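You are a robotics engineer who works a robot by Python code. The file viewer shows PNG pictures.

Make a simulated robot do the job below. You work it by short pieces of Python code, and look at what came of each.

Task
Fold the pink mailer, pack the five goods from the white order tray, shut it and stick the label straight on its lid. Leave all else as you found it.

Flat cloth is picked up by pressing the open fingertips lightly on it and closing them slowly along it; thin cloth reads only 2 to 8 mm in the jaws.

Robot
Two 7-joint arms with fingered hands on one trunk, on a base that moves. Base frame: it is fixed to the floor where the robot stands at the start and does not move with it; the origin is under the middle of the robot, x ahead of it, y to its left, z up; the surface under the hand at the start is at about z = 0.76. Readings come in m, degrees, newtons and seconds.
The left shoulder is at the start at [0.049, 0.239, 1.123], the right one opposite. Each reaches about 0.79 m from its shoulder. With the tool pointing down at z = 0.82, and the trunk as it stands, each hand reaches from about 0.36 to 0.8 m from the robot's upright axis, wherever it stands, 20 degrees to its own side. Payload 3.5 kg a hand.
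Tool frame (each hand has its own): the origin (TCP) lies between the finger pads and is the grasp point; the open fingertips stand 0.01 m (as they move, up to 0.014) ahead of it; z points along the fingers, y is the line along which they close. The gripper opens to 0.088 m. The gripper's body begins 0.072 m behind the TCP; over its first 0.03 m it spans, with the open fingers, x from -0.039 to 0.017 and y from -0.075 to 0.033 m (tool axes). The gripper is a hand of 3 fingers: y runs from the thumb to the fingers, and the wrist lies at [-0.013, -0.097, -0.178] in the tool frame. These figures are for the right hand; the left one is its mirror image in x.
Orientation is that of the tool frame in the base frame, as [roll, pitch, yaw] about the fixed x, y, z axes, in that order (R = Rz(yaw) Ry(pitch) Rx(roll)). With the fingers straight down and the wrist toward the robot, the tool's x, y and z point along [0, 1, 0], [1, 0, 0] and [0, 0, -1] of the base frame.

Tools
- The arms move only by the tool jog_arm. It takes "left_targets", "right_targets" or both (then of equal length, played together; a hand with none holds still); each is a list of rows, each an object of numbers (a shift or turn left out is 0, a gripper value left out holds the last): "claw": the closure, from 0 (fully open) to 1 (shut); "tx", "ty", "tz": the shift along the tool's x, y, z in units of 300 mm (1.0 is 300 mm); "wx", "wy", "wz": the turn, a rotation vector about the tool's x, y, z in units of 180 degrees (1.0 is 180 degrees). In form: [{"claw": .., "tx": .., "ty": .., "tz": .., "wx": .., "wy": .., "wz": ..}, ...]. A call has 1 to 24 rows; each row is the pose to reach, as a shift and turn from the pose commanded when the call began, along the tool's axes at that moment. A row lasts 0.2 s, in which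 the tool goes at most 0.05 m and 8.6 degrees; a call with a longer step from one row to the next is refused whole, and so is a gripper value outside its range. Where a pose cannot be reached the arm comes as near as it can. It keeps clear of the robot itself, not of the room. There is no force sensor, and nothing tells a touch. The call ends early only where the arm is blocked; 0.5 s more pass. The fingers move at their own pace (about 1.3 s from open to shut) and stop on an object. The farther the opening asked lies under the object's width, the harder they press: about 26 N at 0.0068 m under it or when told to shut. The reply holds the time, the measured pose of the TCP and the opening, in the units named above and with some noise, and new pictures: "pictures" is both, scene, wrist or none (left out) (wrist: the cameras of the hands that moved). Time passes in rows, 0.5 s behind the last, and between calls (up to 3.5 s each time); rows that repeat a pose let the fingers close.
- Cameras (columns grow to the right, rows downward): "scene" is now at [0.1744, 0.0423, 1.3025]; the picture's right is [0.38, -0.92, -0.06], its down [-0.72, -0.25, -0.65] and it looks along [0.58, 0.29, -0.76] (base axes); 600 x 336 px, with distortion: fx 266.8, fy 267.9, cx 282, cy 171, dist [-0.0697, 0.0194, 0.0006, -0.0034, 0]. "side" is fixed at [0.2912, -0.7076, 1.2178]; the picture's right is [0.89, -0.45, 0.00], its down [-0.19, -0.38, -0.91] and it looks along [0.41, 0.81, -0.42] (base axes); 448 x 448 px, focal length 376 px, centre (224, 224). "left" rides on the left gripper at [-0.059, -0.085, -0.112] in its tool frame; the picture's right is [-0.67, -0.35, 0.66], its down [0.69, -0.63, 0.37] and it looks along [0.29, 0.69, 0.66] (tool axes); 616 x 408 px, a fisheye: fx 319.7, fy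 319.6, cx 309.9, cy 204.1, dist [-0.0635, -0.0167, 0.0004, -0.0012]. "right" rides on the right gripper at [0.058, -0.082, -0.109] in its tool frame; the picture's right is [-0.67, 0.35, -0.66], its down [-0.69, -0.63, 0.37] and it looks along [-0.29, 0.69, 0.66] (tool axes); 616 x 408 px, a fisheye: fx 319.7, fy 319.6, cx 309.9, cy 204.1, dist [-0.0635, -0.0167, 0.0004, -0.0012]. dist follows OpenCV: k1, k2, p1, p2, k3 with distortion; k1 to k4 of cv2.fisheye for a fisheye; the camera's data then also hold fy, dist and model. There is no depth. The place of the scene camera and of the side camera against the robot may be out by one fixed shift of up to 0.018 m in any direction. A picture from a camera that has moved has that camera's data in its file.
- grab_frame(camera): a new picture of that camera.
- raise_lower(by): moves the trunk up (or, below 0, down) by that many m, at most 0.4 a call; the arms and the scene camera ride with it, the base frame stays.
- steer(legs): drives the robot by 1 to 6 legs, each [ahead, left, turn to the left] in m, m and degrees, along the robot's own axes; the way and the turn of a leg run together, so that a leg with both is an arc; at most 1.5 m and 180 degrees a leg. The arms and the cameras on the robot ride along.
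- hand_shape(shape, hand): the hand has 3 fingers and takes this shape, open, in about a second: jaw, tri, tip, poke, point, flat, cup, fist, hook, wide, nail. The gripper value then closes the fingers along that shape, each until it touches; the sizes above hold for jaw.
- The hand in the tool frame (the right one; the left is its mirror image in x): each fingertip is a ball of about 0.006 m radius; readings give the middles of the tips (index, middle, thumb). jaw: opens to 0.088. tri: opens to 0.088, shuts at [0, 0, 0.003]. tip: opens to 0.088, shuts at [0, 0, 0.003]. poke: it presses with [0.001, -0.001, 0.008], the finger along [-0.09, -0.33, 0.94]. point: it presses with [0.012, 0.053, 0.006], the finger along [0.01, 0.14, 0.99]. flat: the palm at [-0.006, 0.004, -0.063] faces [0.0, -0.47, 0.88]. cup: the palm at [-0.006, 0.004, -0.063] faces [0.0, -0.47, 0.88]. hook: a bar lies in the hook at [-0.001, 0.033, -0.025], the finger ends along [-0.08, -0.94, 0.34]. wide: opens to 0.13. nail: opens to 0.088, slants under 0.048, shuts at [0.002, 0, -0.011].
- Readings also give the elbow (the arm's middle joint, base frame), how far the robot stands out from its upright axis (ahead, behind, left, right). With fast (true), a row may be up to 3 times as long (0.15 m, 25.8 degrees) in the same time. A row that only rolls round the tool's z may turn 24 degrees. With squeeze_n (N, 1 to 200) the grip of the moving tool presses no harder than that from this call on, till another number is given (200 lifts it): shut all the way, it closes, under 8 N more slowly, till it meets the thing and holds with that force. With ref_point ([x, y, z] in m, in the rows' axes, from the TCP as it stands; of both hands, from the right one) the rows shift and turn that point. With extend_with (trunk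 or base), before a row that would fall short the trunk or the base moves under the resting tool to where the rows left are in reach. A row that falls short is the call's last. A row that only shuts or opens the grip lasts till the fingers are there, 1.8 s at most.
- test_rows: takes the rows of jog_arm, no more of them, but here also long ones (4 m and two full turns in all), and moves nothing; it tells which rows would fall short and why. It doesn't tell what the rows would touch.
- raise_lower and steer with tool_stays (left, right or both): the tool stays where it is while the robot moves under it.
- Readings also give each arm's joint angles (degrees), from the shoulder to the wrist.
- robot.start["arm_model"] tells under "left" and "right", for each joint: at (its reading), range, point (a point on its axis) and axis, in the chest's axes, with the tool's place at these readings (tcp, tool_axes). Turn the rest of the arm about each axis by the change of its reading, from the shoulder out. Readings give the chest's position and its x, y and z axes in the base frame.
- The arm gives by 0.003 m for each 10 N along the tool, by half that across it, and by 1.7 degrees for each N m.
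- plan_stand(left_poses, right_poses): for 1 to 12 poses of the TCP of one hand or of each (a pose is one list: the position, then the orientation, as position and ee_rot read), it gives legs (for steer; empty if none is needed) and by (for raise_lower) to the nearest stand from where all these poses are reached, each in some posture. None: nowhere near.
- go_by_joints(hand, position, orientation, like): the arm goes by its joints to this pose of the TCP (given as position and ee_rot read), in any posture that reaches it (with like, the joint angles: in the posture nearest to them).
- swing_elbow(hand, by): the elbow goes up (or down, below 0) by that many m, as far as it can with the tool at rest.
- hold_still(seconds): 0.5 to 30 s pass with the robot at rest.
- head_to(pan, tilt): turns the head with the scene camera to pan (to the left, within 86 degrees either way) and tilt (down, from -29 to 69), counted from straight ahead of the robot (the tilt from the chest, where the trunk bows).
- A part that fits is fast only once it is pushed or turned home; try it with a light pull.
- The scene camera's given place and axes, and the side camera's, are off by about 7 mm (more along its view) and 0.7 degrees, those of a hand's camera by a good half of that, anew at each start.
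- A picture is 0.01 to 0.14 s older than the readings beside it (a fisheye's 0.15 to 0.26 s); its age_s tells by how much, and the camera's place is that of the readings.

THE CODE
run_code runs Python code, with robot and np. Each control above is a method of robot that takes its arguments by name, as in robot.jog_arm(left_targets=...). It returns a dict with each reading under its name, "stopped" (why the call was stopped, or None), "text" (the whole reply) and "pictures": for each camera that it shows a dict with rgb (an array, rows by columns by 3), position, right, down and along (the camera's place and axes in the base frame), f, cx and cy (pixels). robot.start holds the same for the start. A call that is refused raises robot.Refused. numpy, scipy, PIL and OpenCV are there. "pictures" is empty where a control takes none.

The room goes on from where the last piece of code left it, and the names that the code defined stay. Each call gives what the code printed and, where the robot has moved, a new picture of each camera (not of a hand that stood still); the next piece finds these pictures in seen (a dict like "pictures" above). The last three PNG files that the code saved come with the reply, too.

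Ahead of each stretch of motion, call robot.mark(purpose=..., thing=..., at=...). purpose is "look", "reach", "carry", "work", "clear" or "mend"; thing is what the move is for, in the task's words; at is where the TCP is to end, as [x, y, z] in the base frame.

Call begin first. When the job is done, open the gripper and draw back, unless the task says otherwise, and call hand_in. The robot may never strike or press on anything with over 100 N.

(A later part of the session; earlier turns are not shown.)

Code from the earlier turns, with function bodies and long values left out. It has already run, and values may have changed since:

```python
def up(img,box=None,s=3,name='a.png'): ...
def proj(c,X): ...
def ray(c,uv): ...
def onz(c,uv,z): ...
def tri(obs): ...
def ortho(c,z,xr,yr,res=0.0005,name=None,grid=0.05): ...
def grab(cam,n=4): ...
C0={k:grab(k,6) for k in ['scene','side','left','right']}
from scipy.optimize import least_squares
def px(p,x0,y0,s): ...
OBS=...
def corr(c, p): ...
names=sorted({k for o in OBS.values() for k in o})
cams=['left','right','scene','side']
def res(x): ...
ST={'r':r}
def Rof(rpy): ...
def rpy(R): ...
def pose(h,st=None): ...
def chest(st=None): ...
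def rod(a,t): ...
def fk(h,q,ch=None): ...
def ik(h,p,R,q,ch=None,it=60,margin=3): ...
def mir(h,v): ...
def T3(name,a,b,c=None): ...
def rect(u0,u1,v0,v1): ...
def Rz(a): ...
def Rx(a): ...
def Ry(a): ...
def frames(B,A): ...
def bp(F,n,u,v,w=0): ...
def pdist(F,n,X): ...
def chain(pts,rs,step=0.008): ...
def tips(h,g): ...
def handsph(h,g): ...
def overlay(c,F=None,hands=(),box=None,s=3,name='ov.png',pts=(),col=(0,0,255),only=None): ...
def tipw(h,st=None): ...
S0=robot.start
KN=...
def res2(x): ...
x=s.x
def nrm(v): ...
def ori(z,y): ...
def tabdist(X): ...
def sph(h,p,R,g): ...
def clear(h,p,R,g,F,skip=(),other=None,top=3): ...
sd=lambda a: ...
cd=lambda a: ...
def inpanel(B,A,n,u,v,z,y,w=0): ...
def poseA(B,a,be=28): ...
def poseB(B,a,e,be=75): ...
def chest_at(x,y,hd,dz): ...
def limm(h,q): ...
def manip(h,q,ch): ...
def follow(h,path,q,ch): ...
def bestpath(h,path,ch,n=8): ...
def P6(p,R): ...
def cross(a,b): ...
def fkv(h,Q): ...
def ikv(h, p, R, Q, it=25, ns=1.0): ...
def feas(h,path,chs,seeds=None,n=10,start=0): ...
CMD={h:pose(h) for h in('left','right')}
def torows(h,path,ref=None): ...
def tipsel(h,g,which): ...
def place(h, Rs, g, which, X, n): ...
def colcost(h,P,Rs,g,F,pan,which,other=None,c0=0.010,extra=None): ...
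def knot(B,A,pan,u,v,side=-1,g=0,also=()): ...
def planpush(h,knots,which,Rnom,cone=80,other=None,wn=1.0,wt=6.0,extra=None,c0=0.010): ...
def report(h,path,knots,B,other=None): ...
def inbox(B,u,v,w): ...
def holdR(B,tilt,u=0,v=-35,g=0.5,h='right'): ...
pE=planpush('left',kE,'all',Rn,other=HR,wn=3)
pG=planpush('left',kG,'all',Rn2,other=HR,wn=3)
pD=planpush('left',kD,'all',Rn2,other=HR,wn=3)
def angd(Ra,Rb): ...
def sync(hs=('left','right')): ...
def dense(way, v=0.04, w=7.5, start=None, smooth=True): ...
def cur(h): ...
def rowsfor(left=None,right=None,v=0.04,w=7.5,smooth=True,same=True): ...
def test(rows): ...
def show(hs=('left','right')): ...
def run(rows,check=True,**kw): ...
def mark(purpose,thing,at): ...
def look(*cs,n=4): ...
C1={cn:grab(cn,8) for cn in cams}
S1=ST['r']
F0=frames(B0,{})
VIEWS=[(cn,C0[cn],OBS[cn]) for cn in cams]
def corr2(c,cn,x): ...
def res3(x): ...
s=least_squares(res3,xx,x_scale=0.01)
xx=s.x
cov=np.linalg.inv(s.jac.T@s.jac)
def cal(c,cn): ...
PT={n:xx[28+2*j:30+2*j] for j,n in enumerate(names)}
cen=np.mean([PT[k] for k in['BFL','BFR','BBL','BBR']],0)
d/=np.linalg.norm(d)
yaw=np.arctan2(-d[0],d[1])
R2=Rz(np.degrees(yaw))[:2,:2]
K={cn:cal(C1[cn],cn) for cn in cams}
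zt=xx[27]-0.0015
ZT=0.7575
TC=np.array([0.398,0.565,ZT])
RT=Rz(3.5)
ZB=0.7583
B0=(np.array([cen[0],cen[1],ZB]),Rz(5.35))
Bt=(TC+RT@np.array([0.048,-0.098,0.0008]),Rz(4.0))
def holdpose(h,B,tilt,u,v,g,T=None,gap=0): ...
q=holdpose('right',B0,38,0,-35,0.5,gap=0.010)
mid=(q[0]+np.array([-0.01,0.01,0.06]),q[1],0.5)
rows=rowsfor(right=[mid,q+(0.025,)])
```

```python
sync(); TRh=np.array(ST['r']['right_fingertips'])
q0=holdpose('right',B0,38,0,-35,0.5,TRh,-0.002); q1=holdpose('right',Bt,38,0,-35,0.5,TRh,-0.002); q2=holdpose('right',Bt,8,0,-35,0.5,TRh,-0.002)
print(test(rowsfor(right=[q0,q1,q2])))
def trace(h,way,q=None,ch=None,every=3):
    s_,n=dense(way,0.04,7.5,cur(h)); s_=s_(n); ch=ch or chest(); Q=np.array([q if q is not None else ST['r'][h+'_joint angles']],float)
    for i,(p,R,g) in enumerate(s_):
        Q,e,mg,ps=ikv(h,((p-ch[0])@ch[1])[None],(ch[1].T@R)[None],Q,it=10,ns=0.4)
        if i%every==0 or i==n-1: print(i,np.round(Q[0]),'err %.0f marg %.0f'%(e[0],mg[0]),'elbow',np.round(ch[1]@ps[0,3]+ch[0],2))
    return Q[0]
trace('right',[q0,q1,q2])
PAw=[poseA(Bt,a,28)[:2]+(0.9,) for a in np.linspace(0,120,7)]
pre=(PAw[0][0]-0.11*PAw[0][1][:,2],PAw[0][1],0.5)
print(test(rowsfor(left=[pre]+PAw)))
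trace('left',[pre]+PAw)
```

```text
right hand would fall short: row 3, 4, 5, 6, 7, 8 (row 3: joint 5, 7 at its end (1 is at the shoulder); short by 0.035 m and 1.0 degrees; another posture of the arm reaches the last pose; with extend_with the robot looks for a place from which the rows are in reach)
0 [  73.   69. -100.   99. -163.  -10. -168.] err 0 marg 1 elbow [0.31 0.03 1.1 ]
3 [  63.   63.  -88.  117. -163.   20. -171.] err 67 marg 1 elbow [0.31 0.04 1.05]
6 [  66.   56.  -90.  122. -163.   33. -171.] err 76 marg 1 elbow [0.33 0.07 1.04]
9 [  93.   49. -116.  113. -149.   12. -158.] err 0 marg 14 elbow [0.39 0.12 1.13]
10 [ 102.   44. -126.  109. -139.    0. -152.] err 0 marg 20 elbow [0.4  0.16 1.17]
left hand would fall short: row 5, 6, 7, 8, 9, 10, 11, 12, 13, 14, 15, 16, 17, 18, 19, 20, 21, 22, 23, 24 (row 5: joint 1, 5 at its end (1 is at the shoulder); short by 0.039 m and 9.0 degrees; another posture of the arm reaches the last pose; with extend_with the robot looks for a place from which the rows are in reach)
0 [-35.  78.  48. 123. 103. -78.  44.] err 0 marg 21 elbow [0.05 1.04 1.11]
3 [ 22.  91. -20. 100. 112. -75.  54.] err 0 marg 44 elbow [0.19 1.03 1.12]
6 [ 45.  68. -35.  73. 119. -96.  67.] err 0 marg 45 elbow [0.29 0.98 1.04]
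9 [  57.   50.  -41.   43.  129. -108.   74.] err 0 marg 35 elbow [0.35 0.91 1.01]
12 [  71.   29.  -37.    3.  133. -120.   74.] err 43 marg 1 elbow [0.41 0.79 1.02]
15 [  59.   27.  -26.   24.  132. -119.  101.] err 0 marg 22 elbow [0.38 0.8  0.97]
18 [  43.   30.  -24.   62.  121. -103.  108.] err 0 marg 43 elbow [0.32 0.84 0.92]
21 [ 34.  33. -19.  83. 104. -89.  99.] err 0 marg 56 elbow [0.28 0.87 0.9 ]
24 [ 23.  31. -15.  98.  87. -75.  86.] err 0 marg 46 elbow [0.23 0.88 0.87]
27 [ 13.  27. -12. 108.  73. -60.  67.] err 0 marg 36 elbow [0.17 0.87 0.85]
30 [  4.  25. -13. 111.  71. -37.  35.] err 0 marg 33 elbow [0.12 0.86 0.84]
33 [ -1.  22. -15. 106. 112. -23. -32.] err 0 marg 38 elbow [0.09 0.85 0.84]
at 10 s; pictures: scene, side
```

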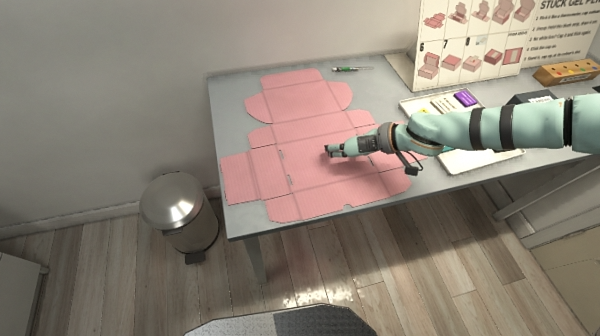

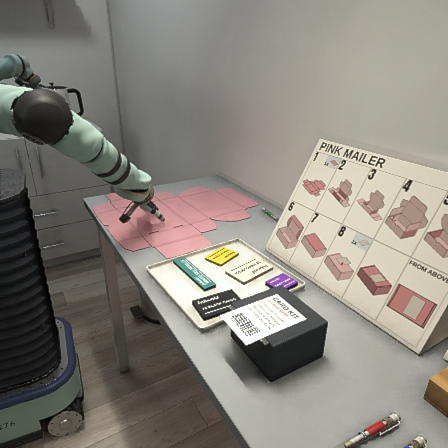

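```python
def holdpose(h,B,tilt,u,v,g,T=None,gap=0,yaw=90):
    s=1 if h=='right' else -1
    T=tips(h,g) if T is None else np.array(T)
    R=B[1]@Rz(s*(yaw-90))@Ry(-tilt)@ori((0,0,-1),(0,s,0))
    for i in range(4):
        W=T@R.T; f=W[:2][W[:2,2].argmin()]; d=f-W[2]; a=nrm(np.cross(d,[0,0,1.])); R=rod(a,-np.arcsin(d[2]/np.linalg.norm(d)))@R
    W=T@R.T
    return inbox(B,u,v,0)+np.array([0,0,0.0068+gap-W[:,2].min()]),R,g
_t=tips
def tips(h,g):
    T0=np.array([[0.005,0.049,0.002],[-0.009,0.05,0.003],[0,-0.05,0.001]]); T1=np.array([[0.005,0.006,0.003],[-0.009,0.006,0.003],[0,-0.007,0.003]])
    return mir(h,T0+(T1-T0)*g)
qR=np.array(ST['r']['right_joint angles']); ch=chest()
for yaw_ in(30,45,60,75,90):
  for tl in(0,15,25):
    qa=holdpose('right',B0,tl,0,-35,0.5,TRh,yaw=yaw_); qb=holdpose('right',Bt,tl,0,-35,0.5,TRh,yaw=yaw_)
    sc,QS,E=feas('right',[qa[:2],((qa[0]+qb[0])/2,qb[1]),qb[:2]],[ch],seeds=np.array([qR]))
    t=test(rowsfor(right=[qa,qb]))
    print(yaw_,tl,int(sc[0,0]),np.round(QS[-1,0,0]),[clear('right',*qb,frames(Bt,{'back':a}),skip=('base','table'),top=1)[0] for a in(115,125)],t[:18])
```

```text
30 0 -67 [  83.   48. -103.  122. -163.   61. -111.] [(-1.4, 'lid', 'mid'), (-32.2, 'tuck', 'wr')] right hand would f
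30 15 -95 [ 128.    3. -146.  121. -163.   61.  -46.] [(4.7, 'back', 'mid'), (-9.3, 'tuck', 'wr')] right hand would f
30 25 -95 [ 131.   -9. -146.  120. -163.   65.  -48.] [(7.1, 'back', 'mid'), (-4.3, 'lid', 'mid')] right hand would f
45 0 2 [  63.   51.  -80.  119. -162.   56. -149.] [(-3.8, 'tuck', 'wr'), (-34.5, 'lid', 'wr')] every row is in re
45 15 -122 [ 104.   35. -126.  124. -163.   61.  -99.] [(10.1, 'lid', 'mid'), (-17.1, 'tuck', 'wr')] right hand would f
45 25 -132 [ 134.  -13. -146.  123. -163.   65.  -41.] [(13.5, 'back', 'mid'), (1.3, 'lid', 'mid')] right hand would f
60 0 9 [  84.   52. -104.  115. -149.   30. -143.] [(-18.5, 'dR', 'wr'), (-34.6, 'dR', 'wr')] every row is in re
60 15 -38 [  58.   50.  -76.  122. -163.   60. -169.] [(11.6, 'tuck', 'wr'), (-27.3, 'tuck', 'wr')] right hand would f
60 25 -151 [  84.   46. -106.  127. -163.   64. -138.] [(21.7, 'back', 'mid'), (-2.9, 'tuck', 'wr')] right hand would f
75 0 8 [ 100.   45. -123.  110. -139.    6. -141.] [(-34.9, 'dR', 'wr'), (-18.7, 'dR', 'wr')] every row is in re
75 15 5 [  77.   53.  -97.  119. -159.   36. -162.] [(-1.3, 'dR', 'wr'), (-33.3, 'dR', 'wr')] every row is in re
75 25 -60 [  62.   53.  -84.  123. -163.   49. -171.] [(21.3, 'lid', 'flg'), (-10.8, 'tuck', 'wr')] right hand would f
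90 0 7 [ 109.   37. -135.  103. -142.  -14. -131.] [(-30.8, 'dR', 'wr'), (-14.3, 'lid', 'palm')] every row is in re
90 15 10 [  93.   50. -116.  114. -151.   12. -157.] [(-22.5, 'dR', 'wr'), (-34.4, 'dR', 'wr')] every row is in re
90 25 1 [  77.   55. -100.  119. -163.   26. -171.] [(5.2, 'dR', 'wr'), (-24.8, 'dR', 'wr')] every row is in re
at 10 s; pictures: scene, side
```

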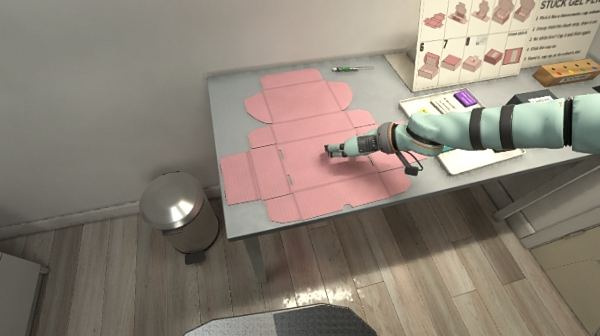

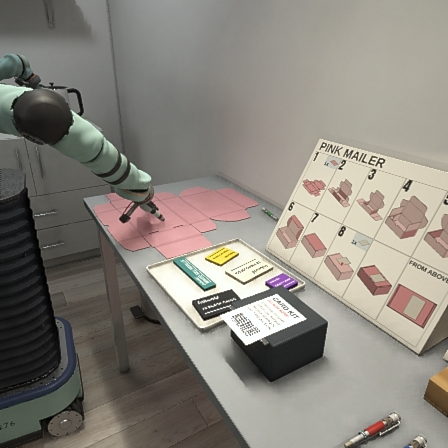

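```python
qa=holdpose('right',B0,38,0,-35,0.5,TRh); qb=holdpose('right',Bt,38,0,-35,0.5,TRh); qc=holdpose('right',Bt,8,0,-35,0.5,TRh)
path=[qa[:2],((qa[0]+qb[0])/2,qb[1]),qb[:2],qc[:2]]
sc,QS,E=feas('right',path,[ch],n=40)
for j in np.argsort(-sc[0])[:8]: print(int(sc[0,j]),np.round(QS[0,0,j]),np.round(QS[2,0,j]),np.round(QS[3,0,j]),np.round(fk('right',QS[2,0,j])[2][3],2))
def mirrorpose(B,p,R):
    M=B[1]@np.diag([1,-1,1])@B[1].T; return B[0]+M@(p-B[0]),M@R@np.diag([-1,1,1])
jb=np.argmax(sc[0])
for nm,P_ in(('ef',pE),('eb',pG),('side',pD)):
    pp=[mirrorpose(Bt,*q[:2]) for q in P_]
    s2,Q2,_=feas('right',pp,[ch],seeds=np.array([qR,S0['right_joint angles'],QS[3,0,jb],[20,40,-20,100,90,-70,40]]))
    print(nm,np.round(s2[0]),np.round(Q2[0,0,s2[0].argmax()]),np.round(Q2[-1,0,s2[0].argmax()]))
for be in(20,28):
    PAw=[poseA(Bt,a,be)[:2] for a in np.linspace(0,120,7)]
    sc2,Q2,E=feas('left',PAw,[ch],n=30)
    for j in np.argsort(-sc2[0])[:4]: print(be,int(sc2[0,j]),np.round(Q2[0,0,j]),np.round(Q2[-1,0,j]))
```

```text
23 [ 22.  14.  10.  96.  88. -98. -77.] [  6.   8. -18. 121.  60. -82. -60.] [  26.   14.  -20.  108.   86. -109.  -23.] [0.11 0.23 0.82]
23 [ 22.  14.  10.  96.  88. -98. -77.] [  6.   8. -18. 121.  60. -82. -60.] [  26.   14.  -20.  108.   86. -109.  -23.] [0.11 0.23 0.82]
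23 [ 22.  15.   9.  96.  88. -97. -77.] [  6.   9. -19. 121.  60. -82. -59.] [  26.   15.  -20.  108.   86. -109.  -23.] [0.11 0.22 0.82]
23 [ 22.  16.   8.  96.  89. -95. -77.] [  7.  10. -19. 121.  60. -81. -59.] [  26.   15.  -20.  108.   86. -108.  -23.] [0.11 0.22 0.82]
23 [ 22.  18.   6.  96.  89. -93. -77.] [  7.  11. -20. 121.  60. -80. -58.] [  26.   16.  -21.  108.   86. -107.  -23.] [0.11 0.21 0.82]
23 [ 21.  21.   3.  96.  90. -89. -77.] [  8.  13. -21. 121.  60. -78. -57.] [  27.   18.  -22.  108.   86. -105.  -23.] [0.12 0.2  0.82]
23 [ 21.  25.  -0.  96.  91. -84. -77.] [  9.  15. -23. 121.  59. -76. -55.] [  28.   20.  -24.  108.   87. -103.  -23.] [0.12 0.19 0.82]
23 [ 21.  29.  -4.  96.  92. -79. -77.] [ 10.  19. -25. 121.  59. -73. -53.] [ 29.  22. -27. 108.  87. -99. -22.] [0.13 0.18 0.83]
ef [ -36. -217.    9.    8.] [-37.  -1. -13. 135.  18. -18.  23.] [ -9.  22. -18. 131.  33. -45.  48.]
eb [25. 25. 27. 27.] [ 29.  26.  -1.  80. 113. -91.   7.] [ 11.  26. -12. 117.  74. -71.  34.]
side [ -71. -172.    9.    9.] [ -4.  17.  16.  93. 126. -75. -21.] [  17.   21.  -38.  130.   26. -107.   59.]
20 37 [  47.   37.  -40.   60. -100.   91. -124.] [  19.   51.  -52.  101. -118.  -31. -130.]
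20 37 [  47.   37.  -41.   60.  -98.   91. -124.] [  19.   51.  -52.  101. -119.  -31. -130.]
20 37 [  47.   37.  -41.   60.  -98.   90. -124.] [  19.   51.  -51.  101. -119.  -31. -130.]
20 37 [  47.   37.  -42.   60.  -98.   90. -124.] [  19.   51.  -51.  101. -119.  -31. -129.]
28 33 [  47.   24.  -18.   49.  124. -117.  115.] [ -1.  22. -14. 106. 111. -23. -32.]
28 33 [  47.   24.  -18.   49.  124. -117.  115.] [ -1.  22. -15. 106. 112. -23. -32.]
28 33 [  49.   28.  -28.   49.  130. -110.  111.] [ 15.  50. -47. 107.  67.  21.  12.]
28 33 [  49.   29.  -28.   49.  130. -110.  111.] [ 14.  50. -45. 107.  65.  20.  14.]
at 10 s; pictures: none, as the robot has not moved
```

```python
def solve(h,p,R,q,ch=None,ns=0.0,it=40):
    ch=ch or chest(); Q,e,mg,ps=ikv(h,((p-ch[0])@ch[1])[None],(ch[1].T@R)[None],np.array([q],float),it=it,ns=ns); return Q[0],e[0],mg[0]
def jsim(h,qa_,qb_,g,F=None,other=None):
    o=[]
    for t in np.linspace(0,1,13):
        p,R,ps,_=fk(h,qa_+(qb_-qa_)*t); o.append((np.round(p,2).tolist(),clear(h,p,R,g,F,other=other,top=1)[0]))
    return o
p_up=CMD['right'][0]+np.array([-0.02,-0.02,0.11])
qu,e,mg=solve('right',p_up,CMD['right'][1],qR); print(np.round(qu),e,mg)
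print(test(rowsfor(right=[(p_up,CMD['right'][1],0.5)])))
pe=qa[0]+np.array([0,0,0.10])
qe,e,mg=solve('right',pe,qa[1],[32,45,-25,96,95,-60,-77]); print(np.round(qe),e,mg)
for o in jsim('right',qu,qe,0.5): print(o)
```

```text
[ 106.   83. -125.  113. -163.  -16. -154.] 1.9962728916719093e-13 1.0237712519526099
every row is in reach
[ 31.  55. -20. 107. 102. -63. -63.] 3.019167483810635e-13 36.709647423746105
([0.54, 0.25, 0.89], (126.6, 'table', 'idx'))
([0.54, 0.3, 0.91], (136.7, 'table', 'thb'))
([0.55, 0.35, 0.95], (163.7, 'table', 'thb'))
([0.57, 0.38, 0.99], (204.0, 'table', 'thb'))
([0.59, 0.38, 1.02], (213.3, 'table', 'wr'))
([0.62, 0.37, 1.05], (211.8, 'table', 'wr'))
([0.66, 0.34, 1.06], (211.2, 'table', 'wr'))
([0.68, 0.3, 1.04], (211.4, 'table', 'wr'))
([0.69, 0.26, 1.0], (181.2, 'table', 'mid'))
([0.68, 0.24, 0.95], (142.5, 'table', 'mid'))
([0.65, 0.24, 0.9], (113.1, 'table', 'idx'))
([0.61, 0.25, 0.87], (92.1, 'table', 'idx'))
([0.56, 0.28, 0.87], (101.5, 'table', 'idx'))
at 10 s; pictures: scene, side
```

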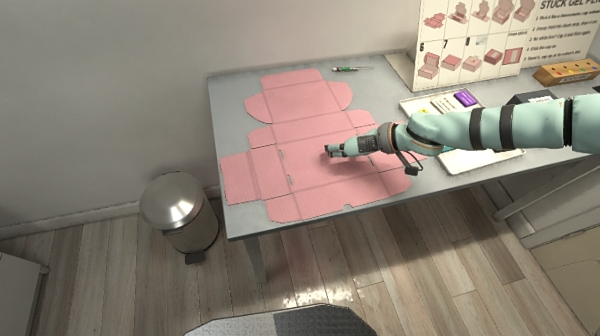

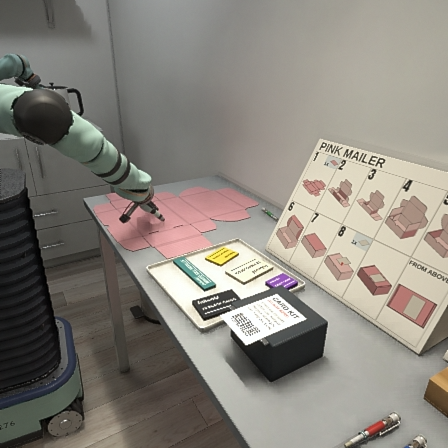

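```python
p_up=CMD['right'][0]+np.array([-0.005,-0.01,0.07])
pe=qa[0]+np.array([0,0,0.075])
qe,e,mg=solve('right',pe,qa[1],[32,45,-25,96,95,-60,-77])
mark('mend','right wrist at its end stop, before holding the pink mailer',pe)
if run(rowsfor(right=[(p_up,CMD['right'][1],0.5)])):
    r=robot.go_by_joints(hand='right',position=[float(a) for a in pe],orientation=[float(a) for a in rpy(qa[1])],like=[float(a) for a in qe]); ST['r']=r
    CMD['right']=(pe,qa[1]); show()
```

```text
right p [0.5578 0.2625 0.8529] dp mm [-1.2  0.5 -0.6] dR 0.2 w 0.0438 q [92.7, 79.2, -113.5, 108.1, -165.1, -13.6, -156.4]
t 11.1 chest [0.0687, 0.5029, 1.125] None
left p [0.3725 0.9579 0.9795] dp mm [0.  0.1 0. ] dR 0.0 w 0.0873 q [-41.6, 68.1, 62.2, 131.9, 106.6, -81.8, 38.1]
right p [0.5639 0.2743 0.8433] dp mm [ 0.4 -0.7 -0.1] dR 0.4 w 0.0438 q [28.8, 53.4, -19.1, 106.3, 100.7, -62.7, -65.3]
t 15.7 chest [0.0699, 0.5026, 1.1209] None
at 16 s; pictures: scene, right, side
```

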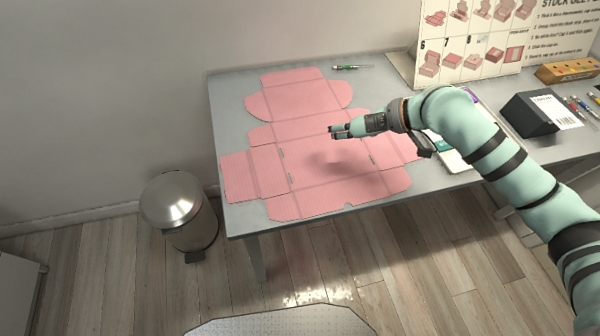

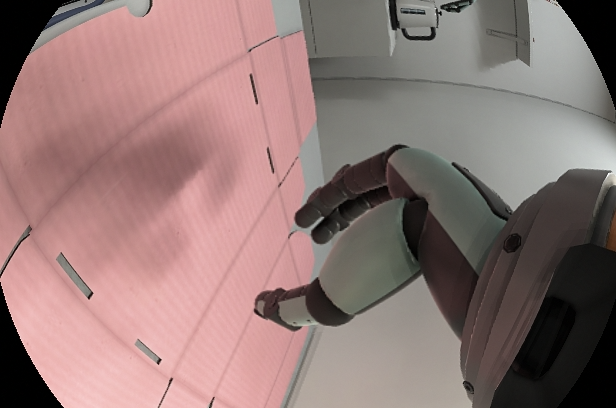

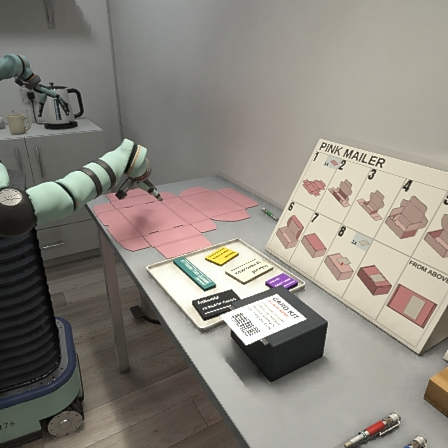

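```python
q0=holdpose('right',B0,38,0,-35,0.5,TRh,-0.002)
mark('reach','pink mailer',q0[0])
run(rowsfor(right=[(q0[0]+[0,0,0.010],q0[1],0.5,0.03),q0+(0.005,)]))
print(ST['r']['right_fingertips'],tipw('right'))
```

```text
right p [0.5615 0.2753 0.7726] dp mm [-2.   0.3  6.2] dR 0.4 w 0.0438 q [24.9, 46.7, -20.9, 97.9, 98.2, -58.2, -78.0]
t 17.0 chest [0.0682, 0.5035, 1.1208] None
[[0.0022, 0.0285, 0.0023], [-0.0094, 0.0278, 0.0031], [-0.0014, -0.0287, 0.0014]] [[0.55865526 0.3038014  0.77120077]
 [0.56833871 0.30355474 0.77767069]
 [0.56598994 0.24695567 0.77058769]]
at 17 s; pictures: scene, right, side
```

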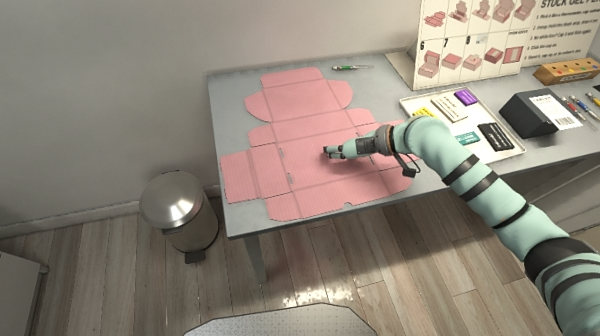

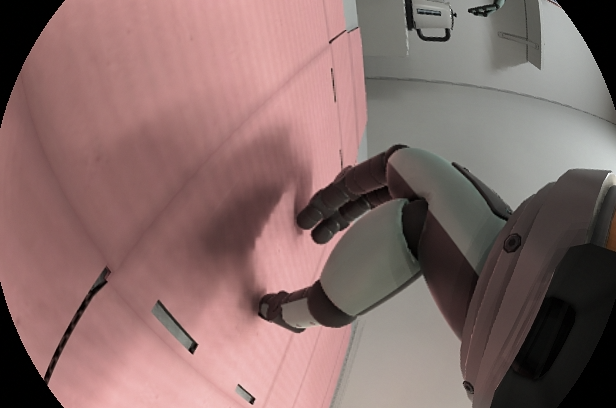

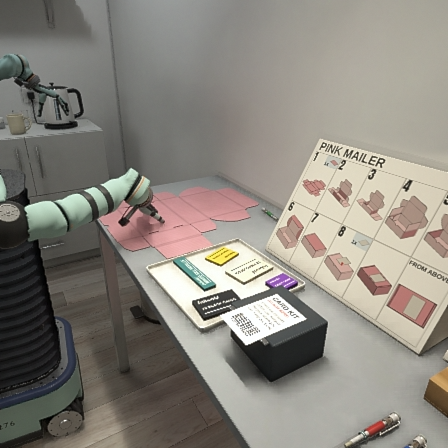

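```python
C2={'right':grab('right',6),'scene':grab('scene',6),'side':grab('side',6)}; S2=ST['r']
mark('work','pink mailer',CMD['right'][0]+[0,0,0.004])
run(rowsfor(right=[(CMD['right'][0]+[0,0,0.004],CMD['right'][1],0.5)]),check=False)
print(ST['r']['right_fingertips'],tipw('right'))
overlay(cal(C2['right'],'right'),frames((B0[0]+[0,0,0.0008],B0[1]),{}),(),(0,0,420,408),3.3,'o2.png',pts=list(tipw('right',S2)))
overlay(cal(C2['side'],'side'),frames((B0[0]+[0,0,0.0008],B0[1]),{}),(),(80,160,270,270),7,'o1.png',pts=list(tipw('right',S2)))
overlay(cal(C2['scene'],'scene'),frames((B0[0]+[0,0,0.0008],B0[1]),{}),(),(200,50,460,250),6,'o3.png',pts=list(tipw('right',S2)));
```

```text
right p [0.5628 0.2752 0.7737] dp mm [-0.7  0.2  3.3] dR 0.4 w 0.0436 q [25.1, 46.9, -21.0, 98.3, 97.9, -58.3, -77.2]
t 17.6 chest [0.0677, 0.5036, 1.1217] None
[[0.0057, 0.0283, 0.0038], [-0.0094, 0.0278, 0.0031], [-0.0019, -0.0277, 0.0031]] [[0.55816651 0.30353313 0.7688436 ]
 [0.56968826 0.30346563 0.77864128]
 [0.56858789 0.24801996 0.77082674]]
at 18 s; pictures: scene, side, o2.png, o1.png, o3.png
```

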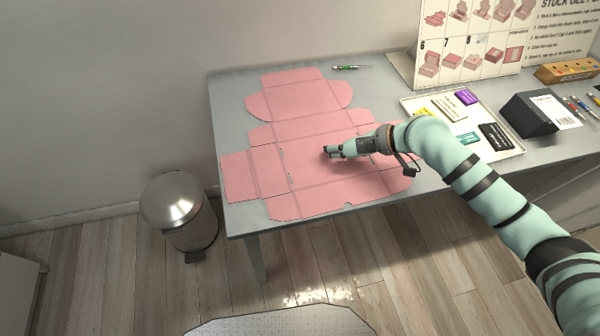

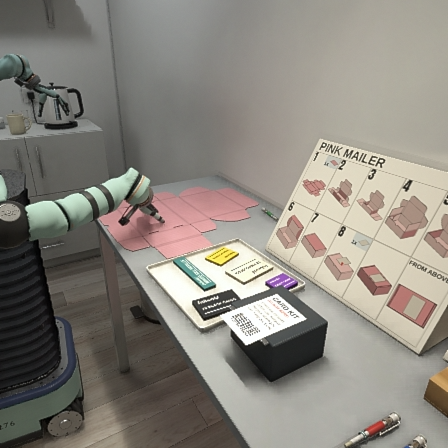

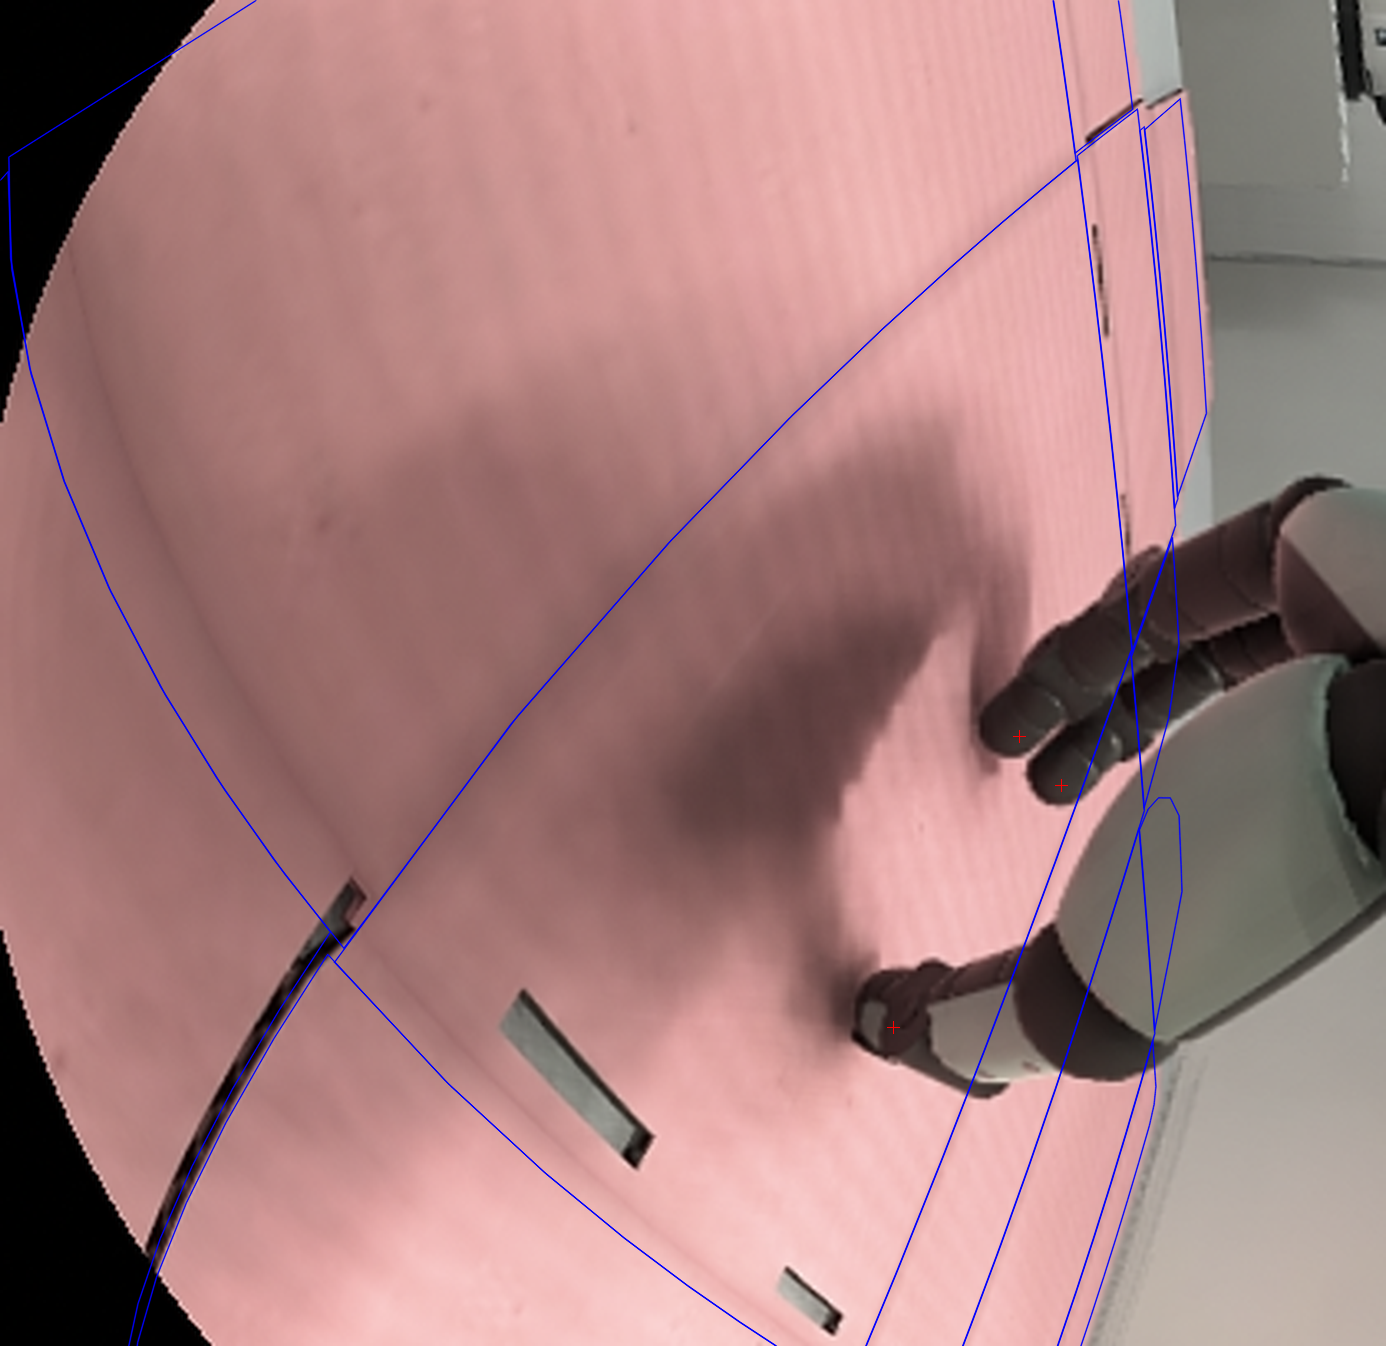

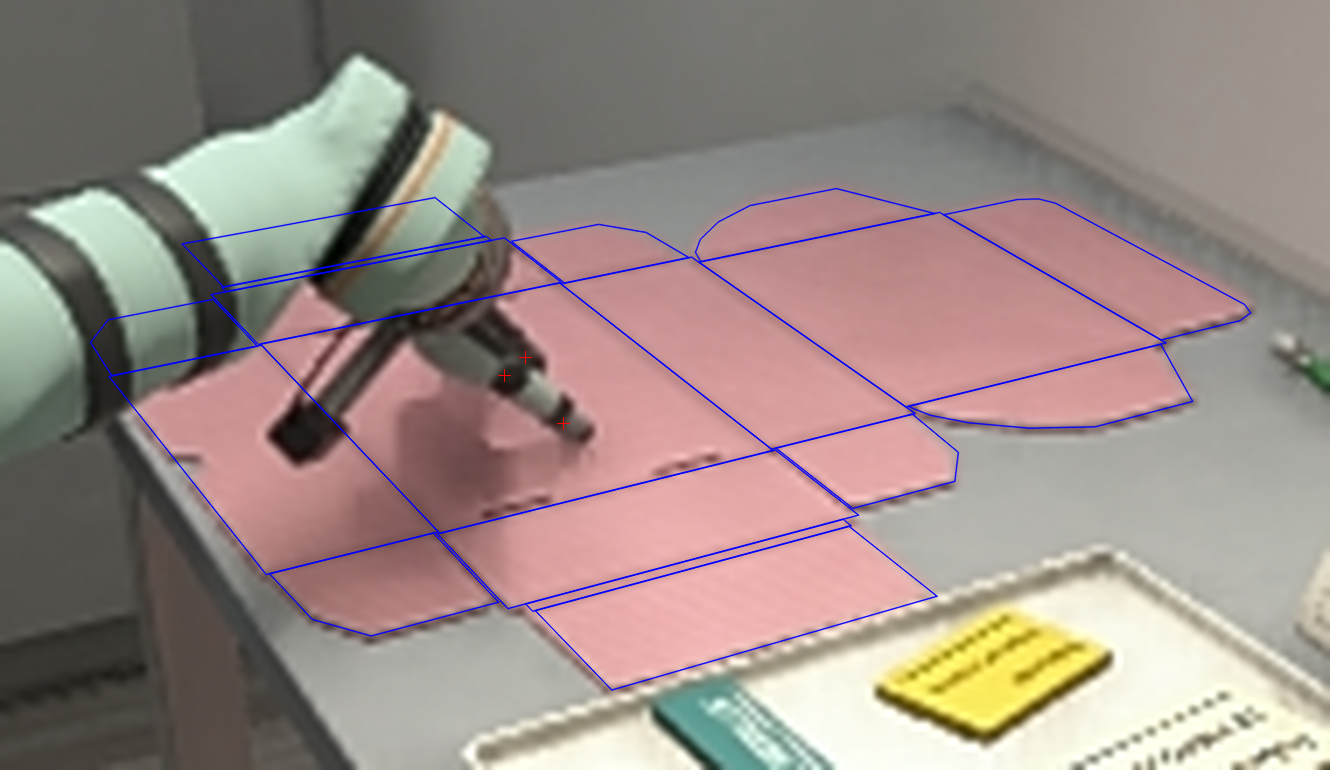

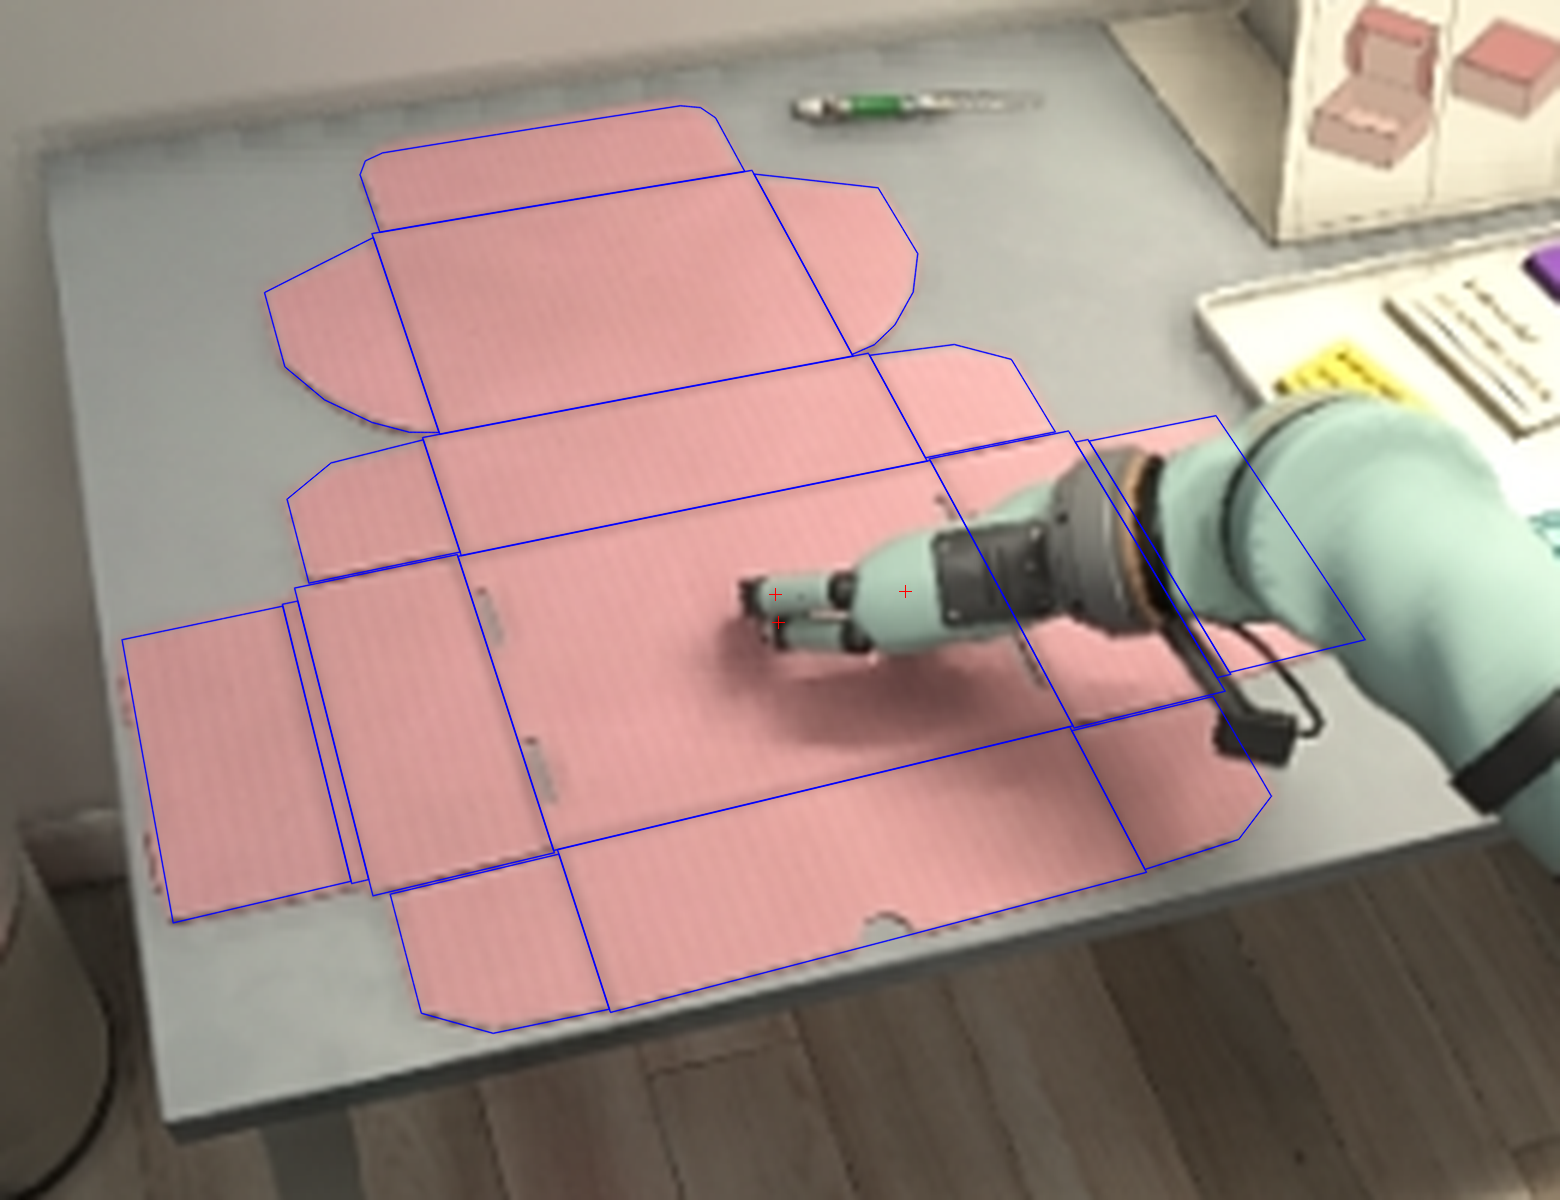

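```python
def carry(q,Ba,Bb): 
    Q=Bb[1]@Ba[1].T; return (Bb[0]+Q@(q[0]-Ba[0]),Q@q[1],q[2])
B0=(np.array([cen[0]+0.001,cen[1],0.7617]),Rz(5.35)); ZT=0.761; TC[2]=ZT; ZB=0.7617
Bt=(TC+RT@np.array([0.048,-0.098,0.0007]),Rz(4.0))
q1=carry(cur('right'),B0,Bt); qs=cur('right')
way=[(qs[0]+(q1[0]-qs[0])*f,qs[1] if f<0.5 else q1[1],0.5,vv) for f,vv in((0.05,0.008),(0.93,0.022),(1,0.008))]
rows=rowsfor(right=way); print(len(rows['right']))
mark('carry','pink mailer',q1[0]); run(rows); print(ST['r']['right_fingertips'],tipw('right'))
K=look('scene','side')
overlay(K['scene'],frames(Bt,{}),(),(130,70,430,300),5,'o3.png',pts=list(tipw('right')));
```

```text
11
right p [0.4557 0.4338 0.7744] dp mm [ 2.4 -1.4  4. ] dR 0.4 w 0.0433 q [16.5, 30.5, -33.0, 123.1, 56.3, -64.8, -42.5]
t 20.3 chest [0.0691, 0.5026, 1.1228] None
[[0.0057, 0.0283, 0.0038], [-0.0094, 0.0278, 0.0031], [-0.0003, -0.028, 0.0027]] [[0.4513941  0.46217802 0.76950434]
 [0.46291389 0.461991   0.77930279]
 [0.45969045 0.40617641 0.77087952]]
at 20 s; pictures: scene, right, side, o3.png
```

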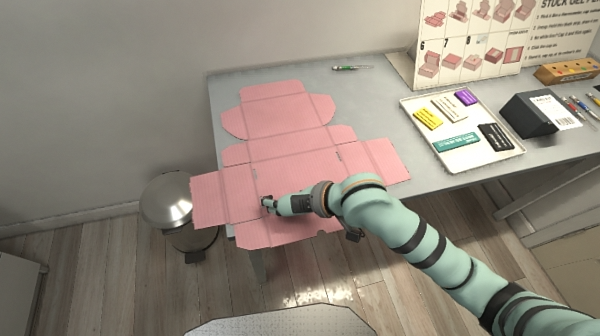

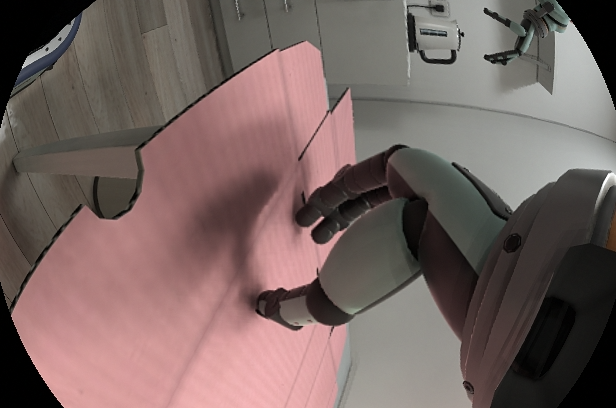

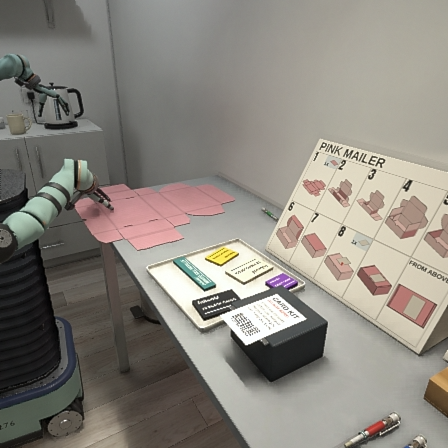

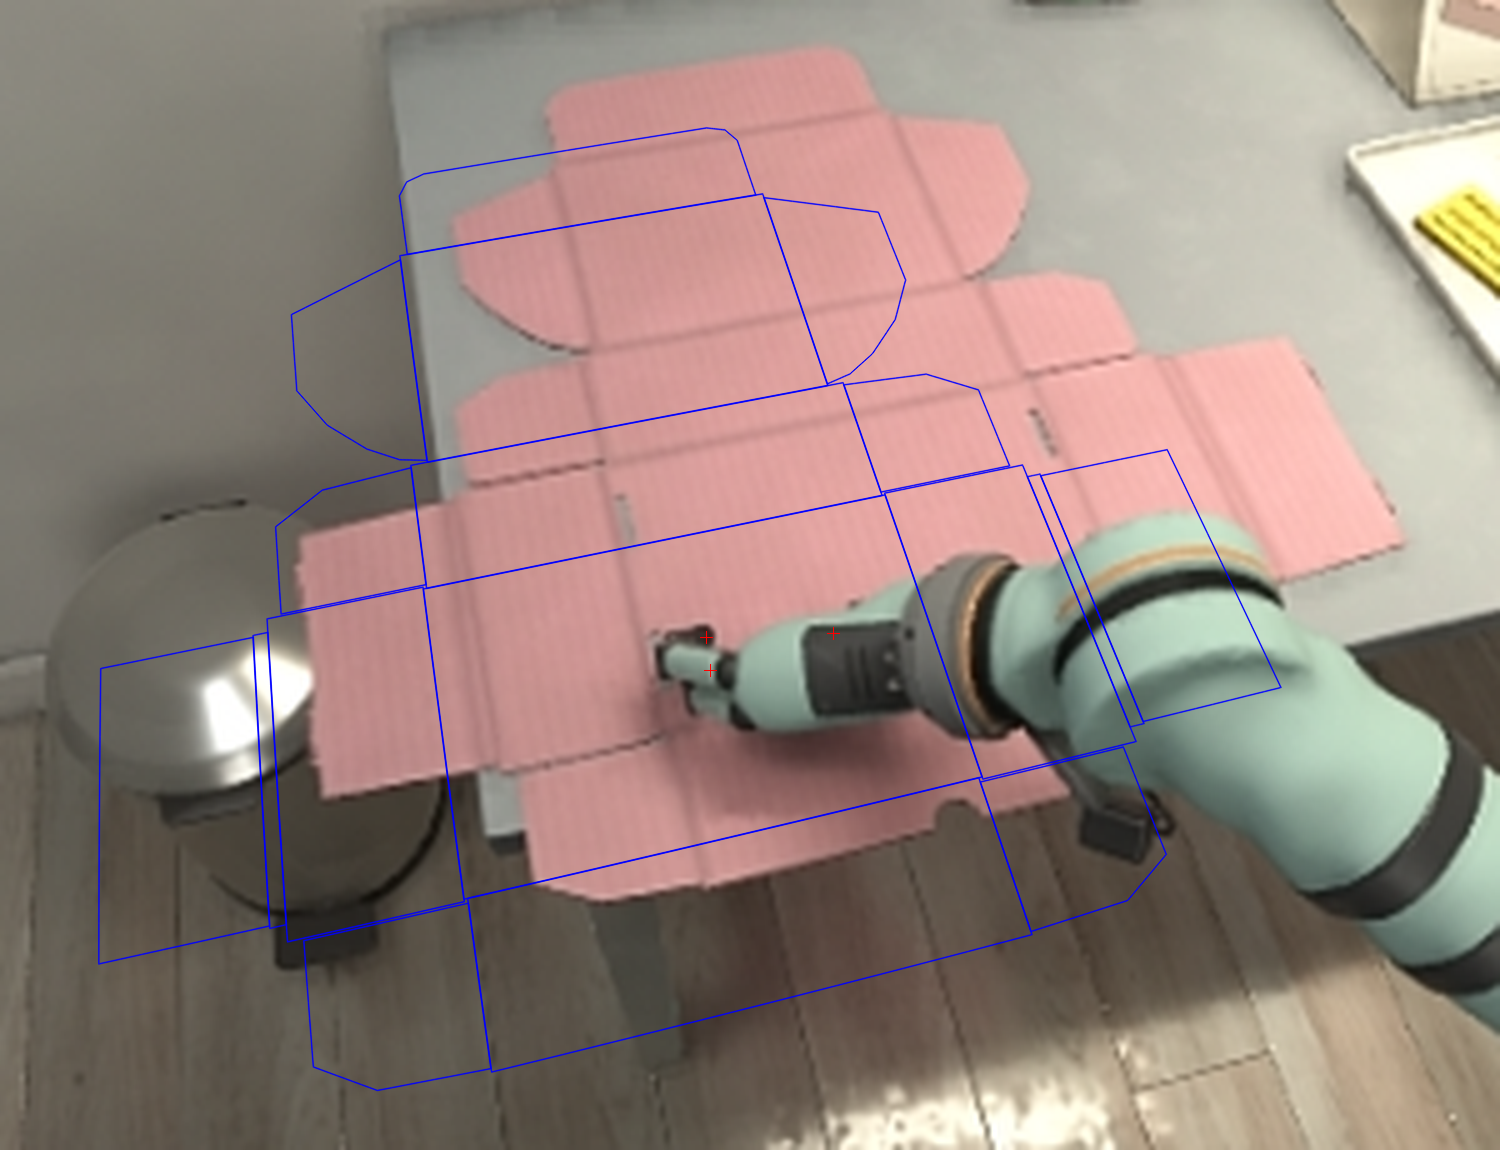

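```python
VIEWS.append(('right',C2['right'],{k:px(v,0,0,3.3) for k,v in dict(BFL=(1088,140),IFL=(1183,90),BFR=(362,915)).items()}))
_res3=res3
def res4(x): return np.r_[_res3(x),(x[27]-0.7625)/0.0005]
s=least_squares(res4,xx,x_scale=0.01,loss='soft_l1'); xx=s.x
print('z',xx[27],'cost',s.cost,len(s.fun),'shift',xx[24:27],np.round(s.fun[-29:],1))
for i,cn in enumerate(cams): print(cn,np.round(xx[6*i:6*i+3]*1000,1),np.round(np.degrees(xx[6*i+3:6*i+6]),2))
PT={n:xx[28+2*j:30+2*j] for j,n in enumerate(names)}
cen=np.mean([PT[k] for k in['BFL','BFR','BBL','BBR']],0)
d=(PT['IFL']-PT['IFR']); print(np.linalg.norm(d)); d/=np.linalg.norm(d); yaw=np.arctan2(-d[0],d[1]); print(cen,np.degrees(yaw))
K={cn:cal(C1[cn],cn) for cn in cams}; zt=xx[27]-0.0015
print(onz(K['right'],[px((40,988),50,70,3.5),px((722,52),50,70,3.5)],zt),onz(K['scene'],[px((170,1127),200,50,6),px((1559,812),200,50,6),px((58,235),200,50,6)],zt))
LM={}
for S,s_ in(('L',1),('R',-1)):
    for k,(pn,u,v) in dict(BF=('base',-72.4,109.6),BB=('base',72.4,109.6),H=('back',141,101.5),FT=('front',-140,108),EF=('ef'+S,-122.7,174),EB=('eb'+S,121.2,174),IF=('i'+S,-65.4,253.3),IB=('i'+S,65.4,253.3),DF=('d'+S,250,159),DN=('d'+S,199,159),L=('lid',276,99),OF=('o'+S,-73,180),OB=('o'+S,73,180),BT=('back',140,108),EFb=('ef'+S,-74,173.5),EBb=('eb'+S,74,173.5),EFc=('ef'+S,-137,151),EBc=('eb'+S,137,151),T=('tuck',333,88)).items(): LM[k+S]=(pn,u,v*s_)
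def fitbox(views,B,A,free=(),pose_free=True,z=False,sig=None):
    def un(x):
        Bn=(B[0]+np.array([x[0],x[1],x[3] if z else 0]),Rz(x[2]*100)@B[1]) if pose_free else B
        An=dict(A)
        for i,n in enumerate(free): An[n]=A.get(n,0)+x[4+i]*100
        return Bn,An
    def f(x):
        F=frames(*un(x)); r=list(x*1e-2)
        for c,o in views:
            for k,uv in o.items(): r+=list(proj(c,bp(F,*(LM[k] if isinstance(k,str) else k)))[0]-uv)
        return np.array(r)
    s=least_squares(f,np.zeros(4+len(free)),x_scale=0.01,loss='soft_l1'); Bn,An=un(s.x)
    print('box',np.round(Bn[0],4),'yaw %.2f'%rpy(Bn[1])[2],{k:round(float(v),1) for k,v in An.items()},'res',np.round(np.hypot(*s.fun[4+len(free):].reshape(-1,2).T),1))
    return Bn,An
def PX(d,x0,y0,s): return {k:px(v,x0,y0,s) for k,v in d.items()}
K=look('scene')
B,A=fitbox([(K['scene'],PX(dict(BBL=(603,460),BBR=(1028,374),HL=(588,350),IBL=(300,537),IFL=(322,798),IBR=(1288,337),IFR=(1405,545),FTL=(703,887),EFL=(535,882),DFL=(452,218),DFR=(1000,126),LR=(888,112),EBL=(456,411),EBR=(1104,281)),130,70,5))],(np.array([0.51,0.38,0.7625]),Rz(4)),{},free=('iL',))
```

```text
z 0.761448221734234 cost 68.19391572126867 248 shift [-0.00667998  0.00172254  0.0027486 ] [ 0.  -4.4  1.1 -0.1  2.4 -0.7  2.7 -3.4 -0.7 -1.6 -0.  -1.4  1.   0.3
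  0.1 -0.2  1.3  0.4 -0.3  0.1  0.2 -0.1  0.5  0.8 -0.2 -0.4  0.9 -1.6
 -2.1]
left [ 2.7 -3.3 -2.3] [-0.38  0.82  0.28]
right [  5.5   0.5 -13.9] [ 0.11 -0.42  0.31]
scene [-2.6 -0.3 -6.4] [-0.32 -0.52  0.29]
side [ 0.2  1.1 -1. ] [-0.03  0.02 -0.36]
0.5075224654377766
[0.55698847 0.31050531] 5.3681048826566355
[[0.39830091 0.56524151 0.75994822]
 [0.91284048 0.59632427 0.75994822]] [[0.39454729 0.56518278 0.75994822]
 [0.42779673 0.01142139 0.75994822]
 [0.84793332 0.59071313 0.75994822]]
box [0.5068 0.3824 0.7625] yaw 4.50 {'iL': -0.2} res [0.5 0.4 0.7 0.3 0.4 0.6 0.2 0.2 0.8 0.2 0.5 0.5 0.8 0.7]
at 20 s; pictures: none, as the robot has not moved
```

```python
ZT=0.7605; ZB=0.7613; TC=np.array([0.3965,0.565,ZT])
B=(np.array([0.5075,0.3824,ZB]),Rz(4.5)); Bt=(TC+RT@np.array([0.048,-0.098,0.0008]),Rz(4.0)); print(Bt[0])
pg,Rg,F=inpanel(B,{},'iL',-5,232,(-sd(8),-cd(8),0),(0,0,-1))
pre=pg-0.075*Rg[:,2]
print(clear('left',pg,Rg,0.5,F,skip=('iL',)),clear('left',pre,Rg,0.0,F))
qL=np.array(ST['r']['left_joint angles'])
ql,e,mg=solve('left',pre,Rg,[25,35,-25,90,115,-105,100],ns=0.3); print(np.round(ql),e,mg)
for o in jsim('left',qL,ql,0,F): print(o)
print(test(rowsfor(left=[(pre,Rg,0.4),(pg,Rg,0.5)])))
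```

```text
[0.45039323 0.47011312 0.7613    ]
[(33.8, 'table', 'idx'), (35.0, 'table', 'mid'), (37.6, 'iL', 'palm')] [(63.5, 'iL', 'idx'), (64.9, 'iL', 'mid'), (65.4, 'iL', 'thb')]
[ 20.  43. -16.  87. 124. -92. 122.] 7.517094359501851e-11 39.83190834256584
([0.37, 0.96, 0.98], (380.2, 'iL', 'idx'))
([0.38, 0.95, 0.96], (371.0, 'iL', 'idx'))
([0.38, 0.95, 0.94], (357.3, 'iL', 'idx'))
([0.39, 0.94, 0.92], (338.4, 'iL', 'thb'))
([0.41, 0.92, 0.89], (313.4, 'iL', 'thb'))
([0.42, 0.9, 0.87], (286.9, 'iL', 'thb'))
([0.43, 0.88, 0.85], (259.2, 'iL', 'thb'))
([0.44, 0.85, 0.83], (226.5, 'iL', 'idx'))
([0.46, 0.83, 0.82], (191.2, 'iL', 'idx'))
([0.47, 0.79, 0.8], (154.8, 'iL', 'idx'))
([0.48, 0.76, 0.79], (119.3, 'iL', 'idx'))
([0.48, 0.72, 0.77], (87.2, 'iL', 'idx'))
([0.49, 0.69, 0.76], (63.5, 'iL', 'idx'))
every row is in reach
at 20 s; pictures: scene, side
```

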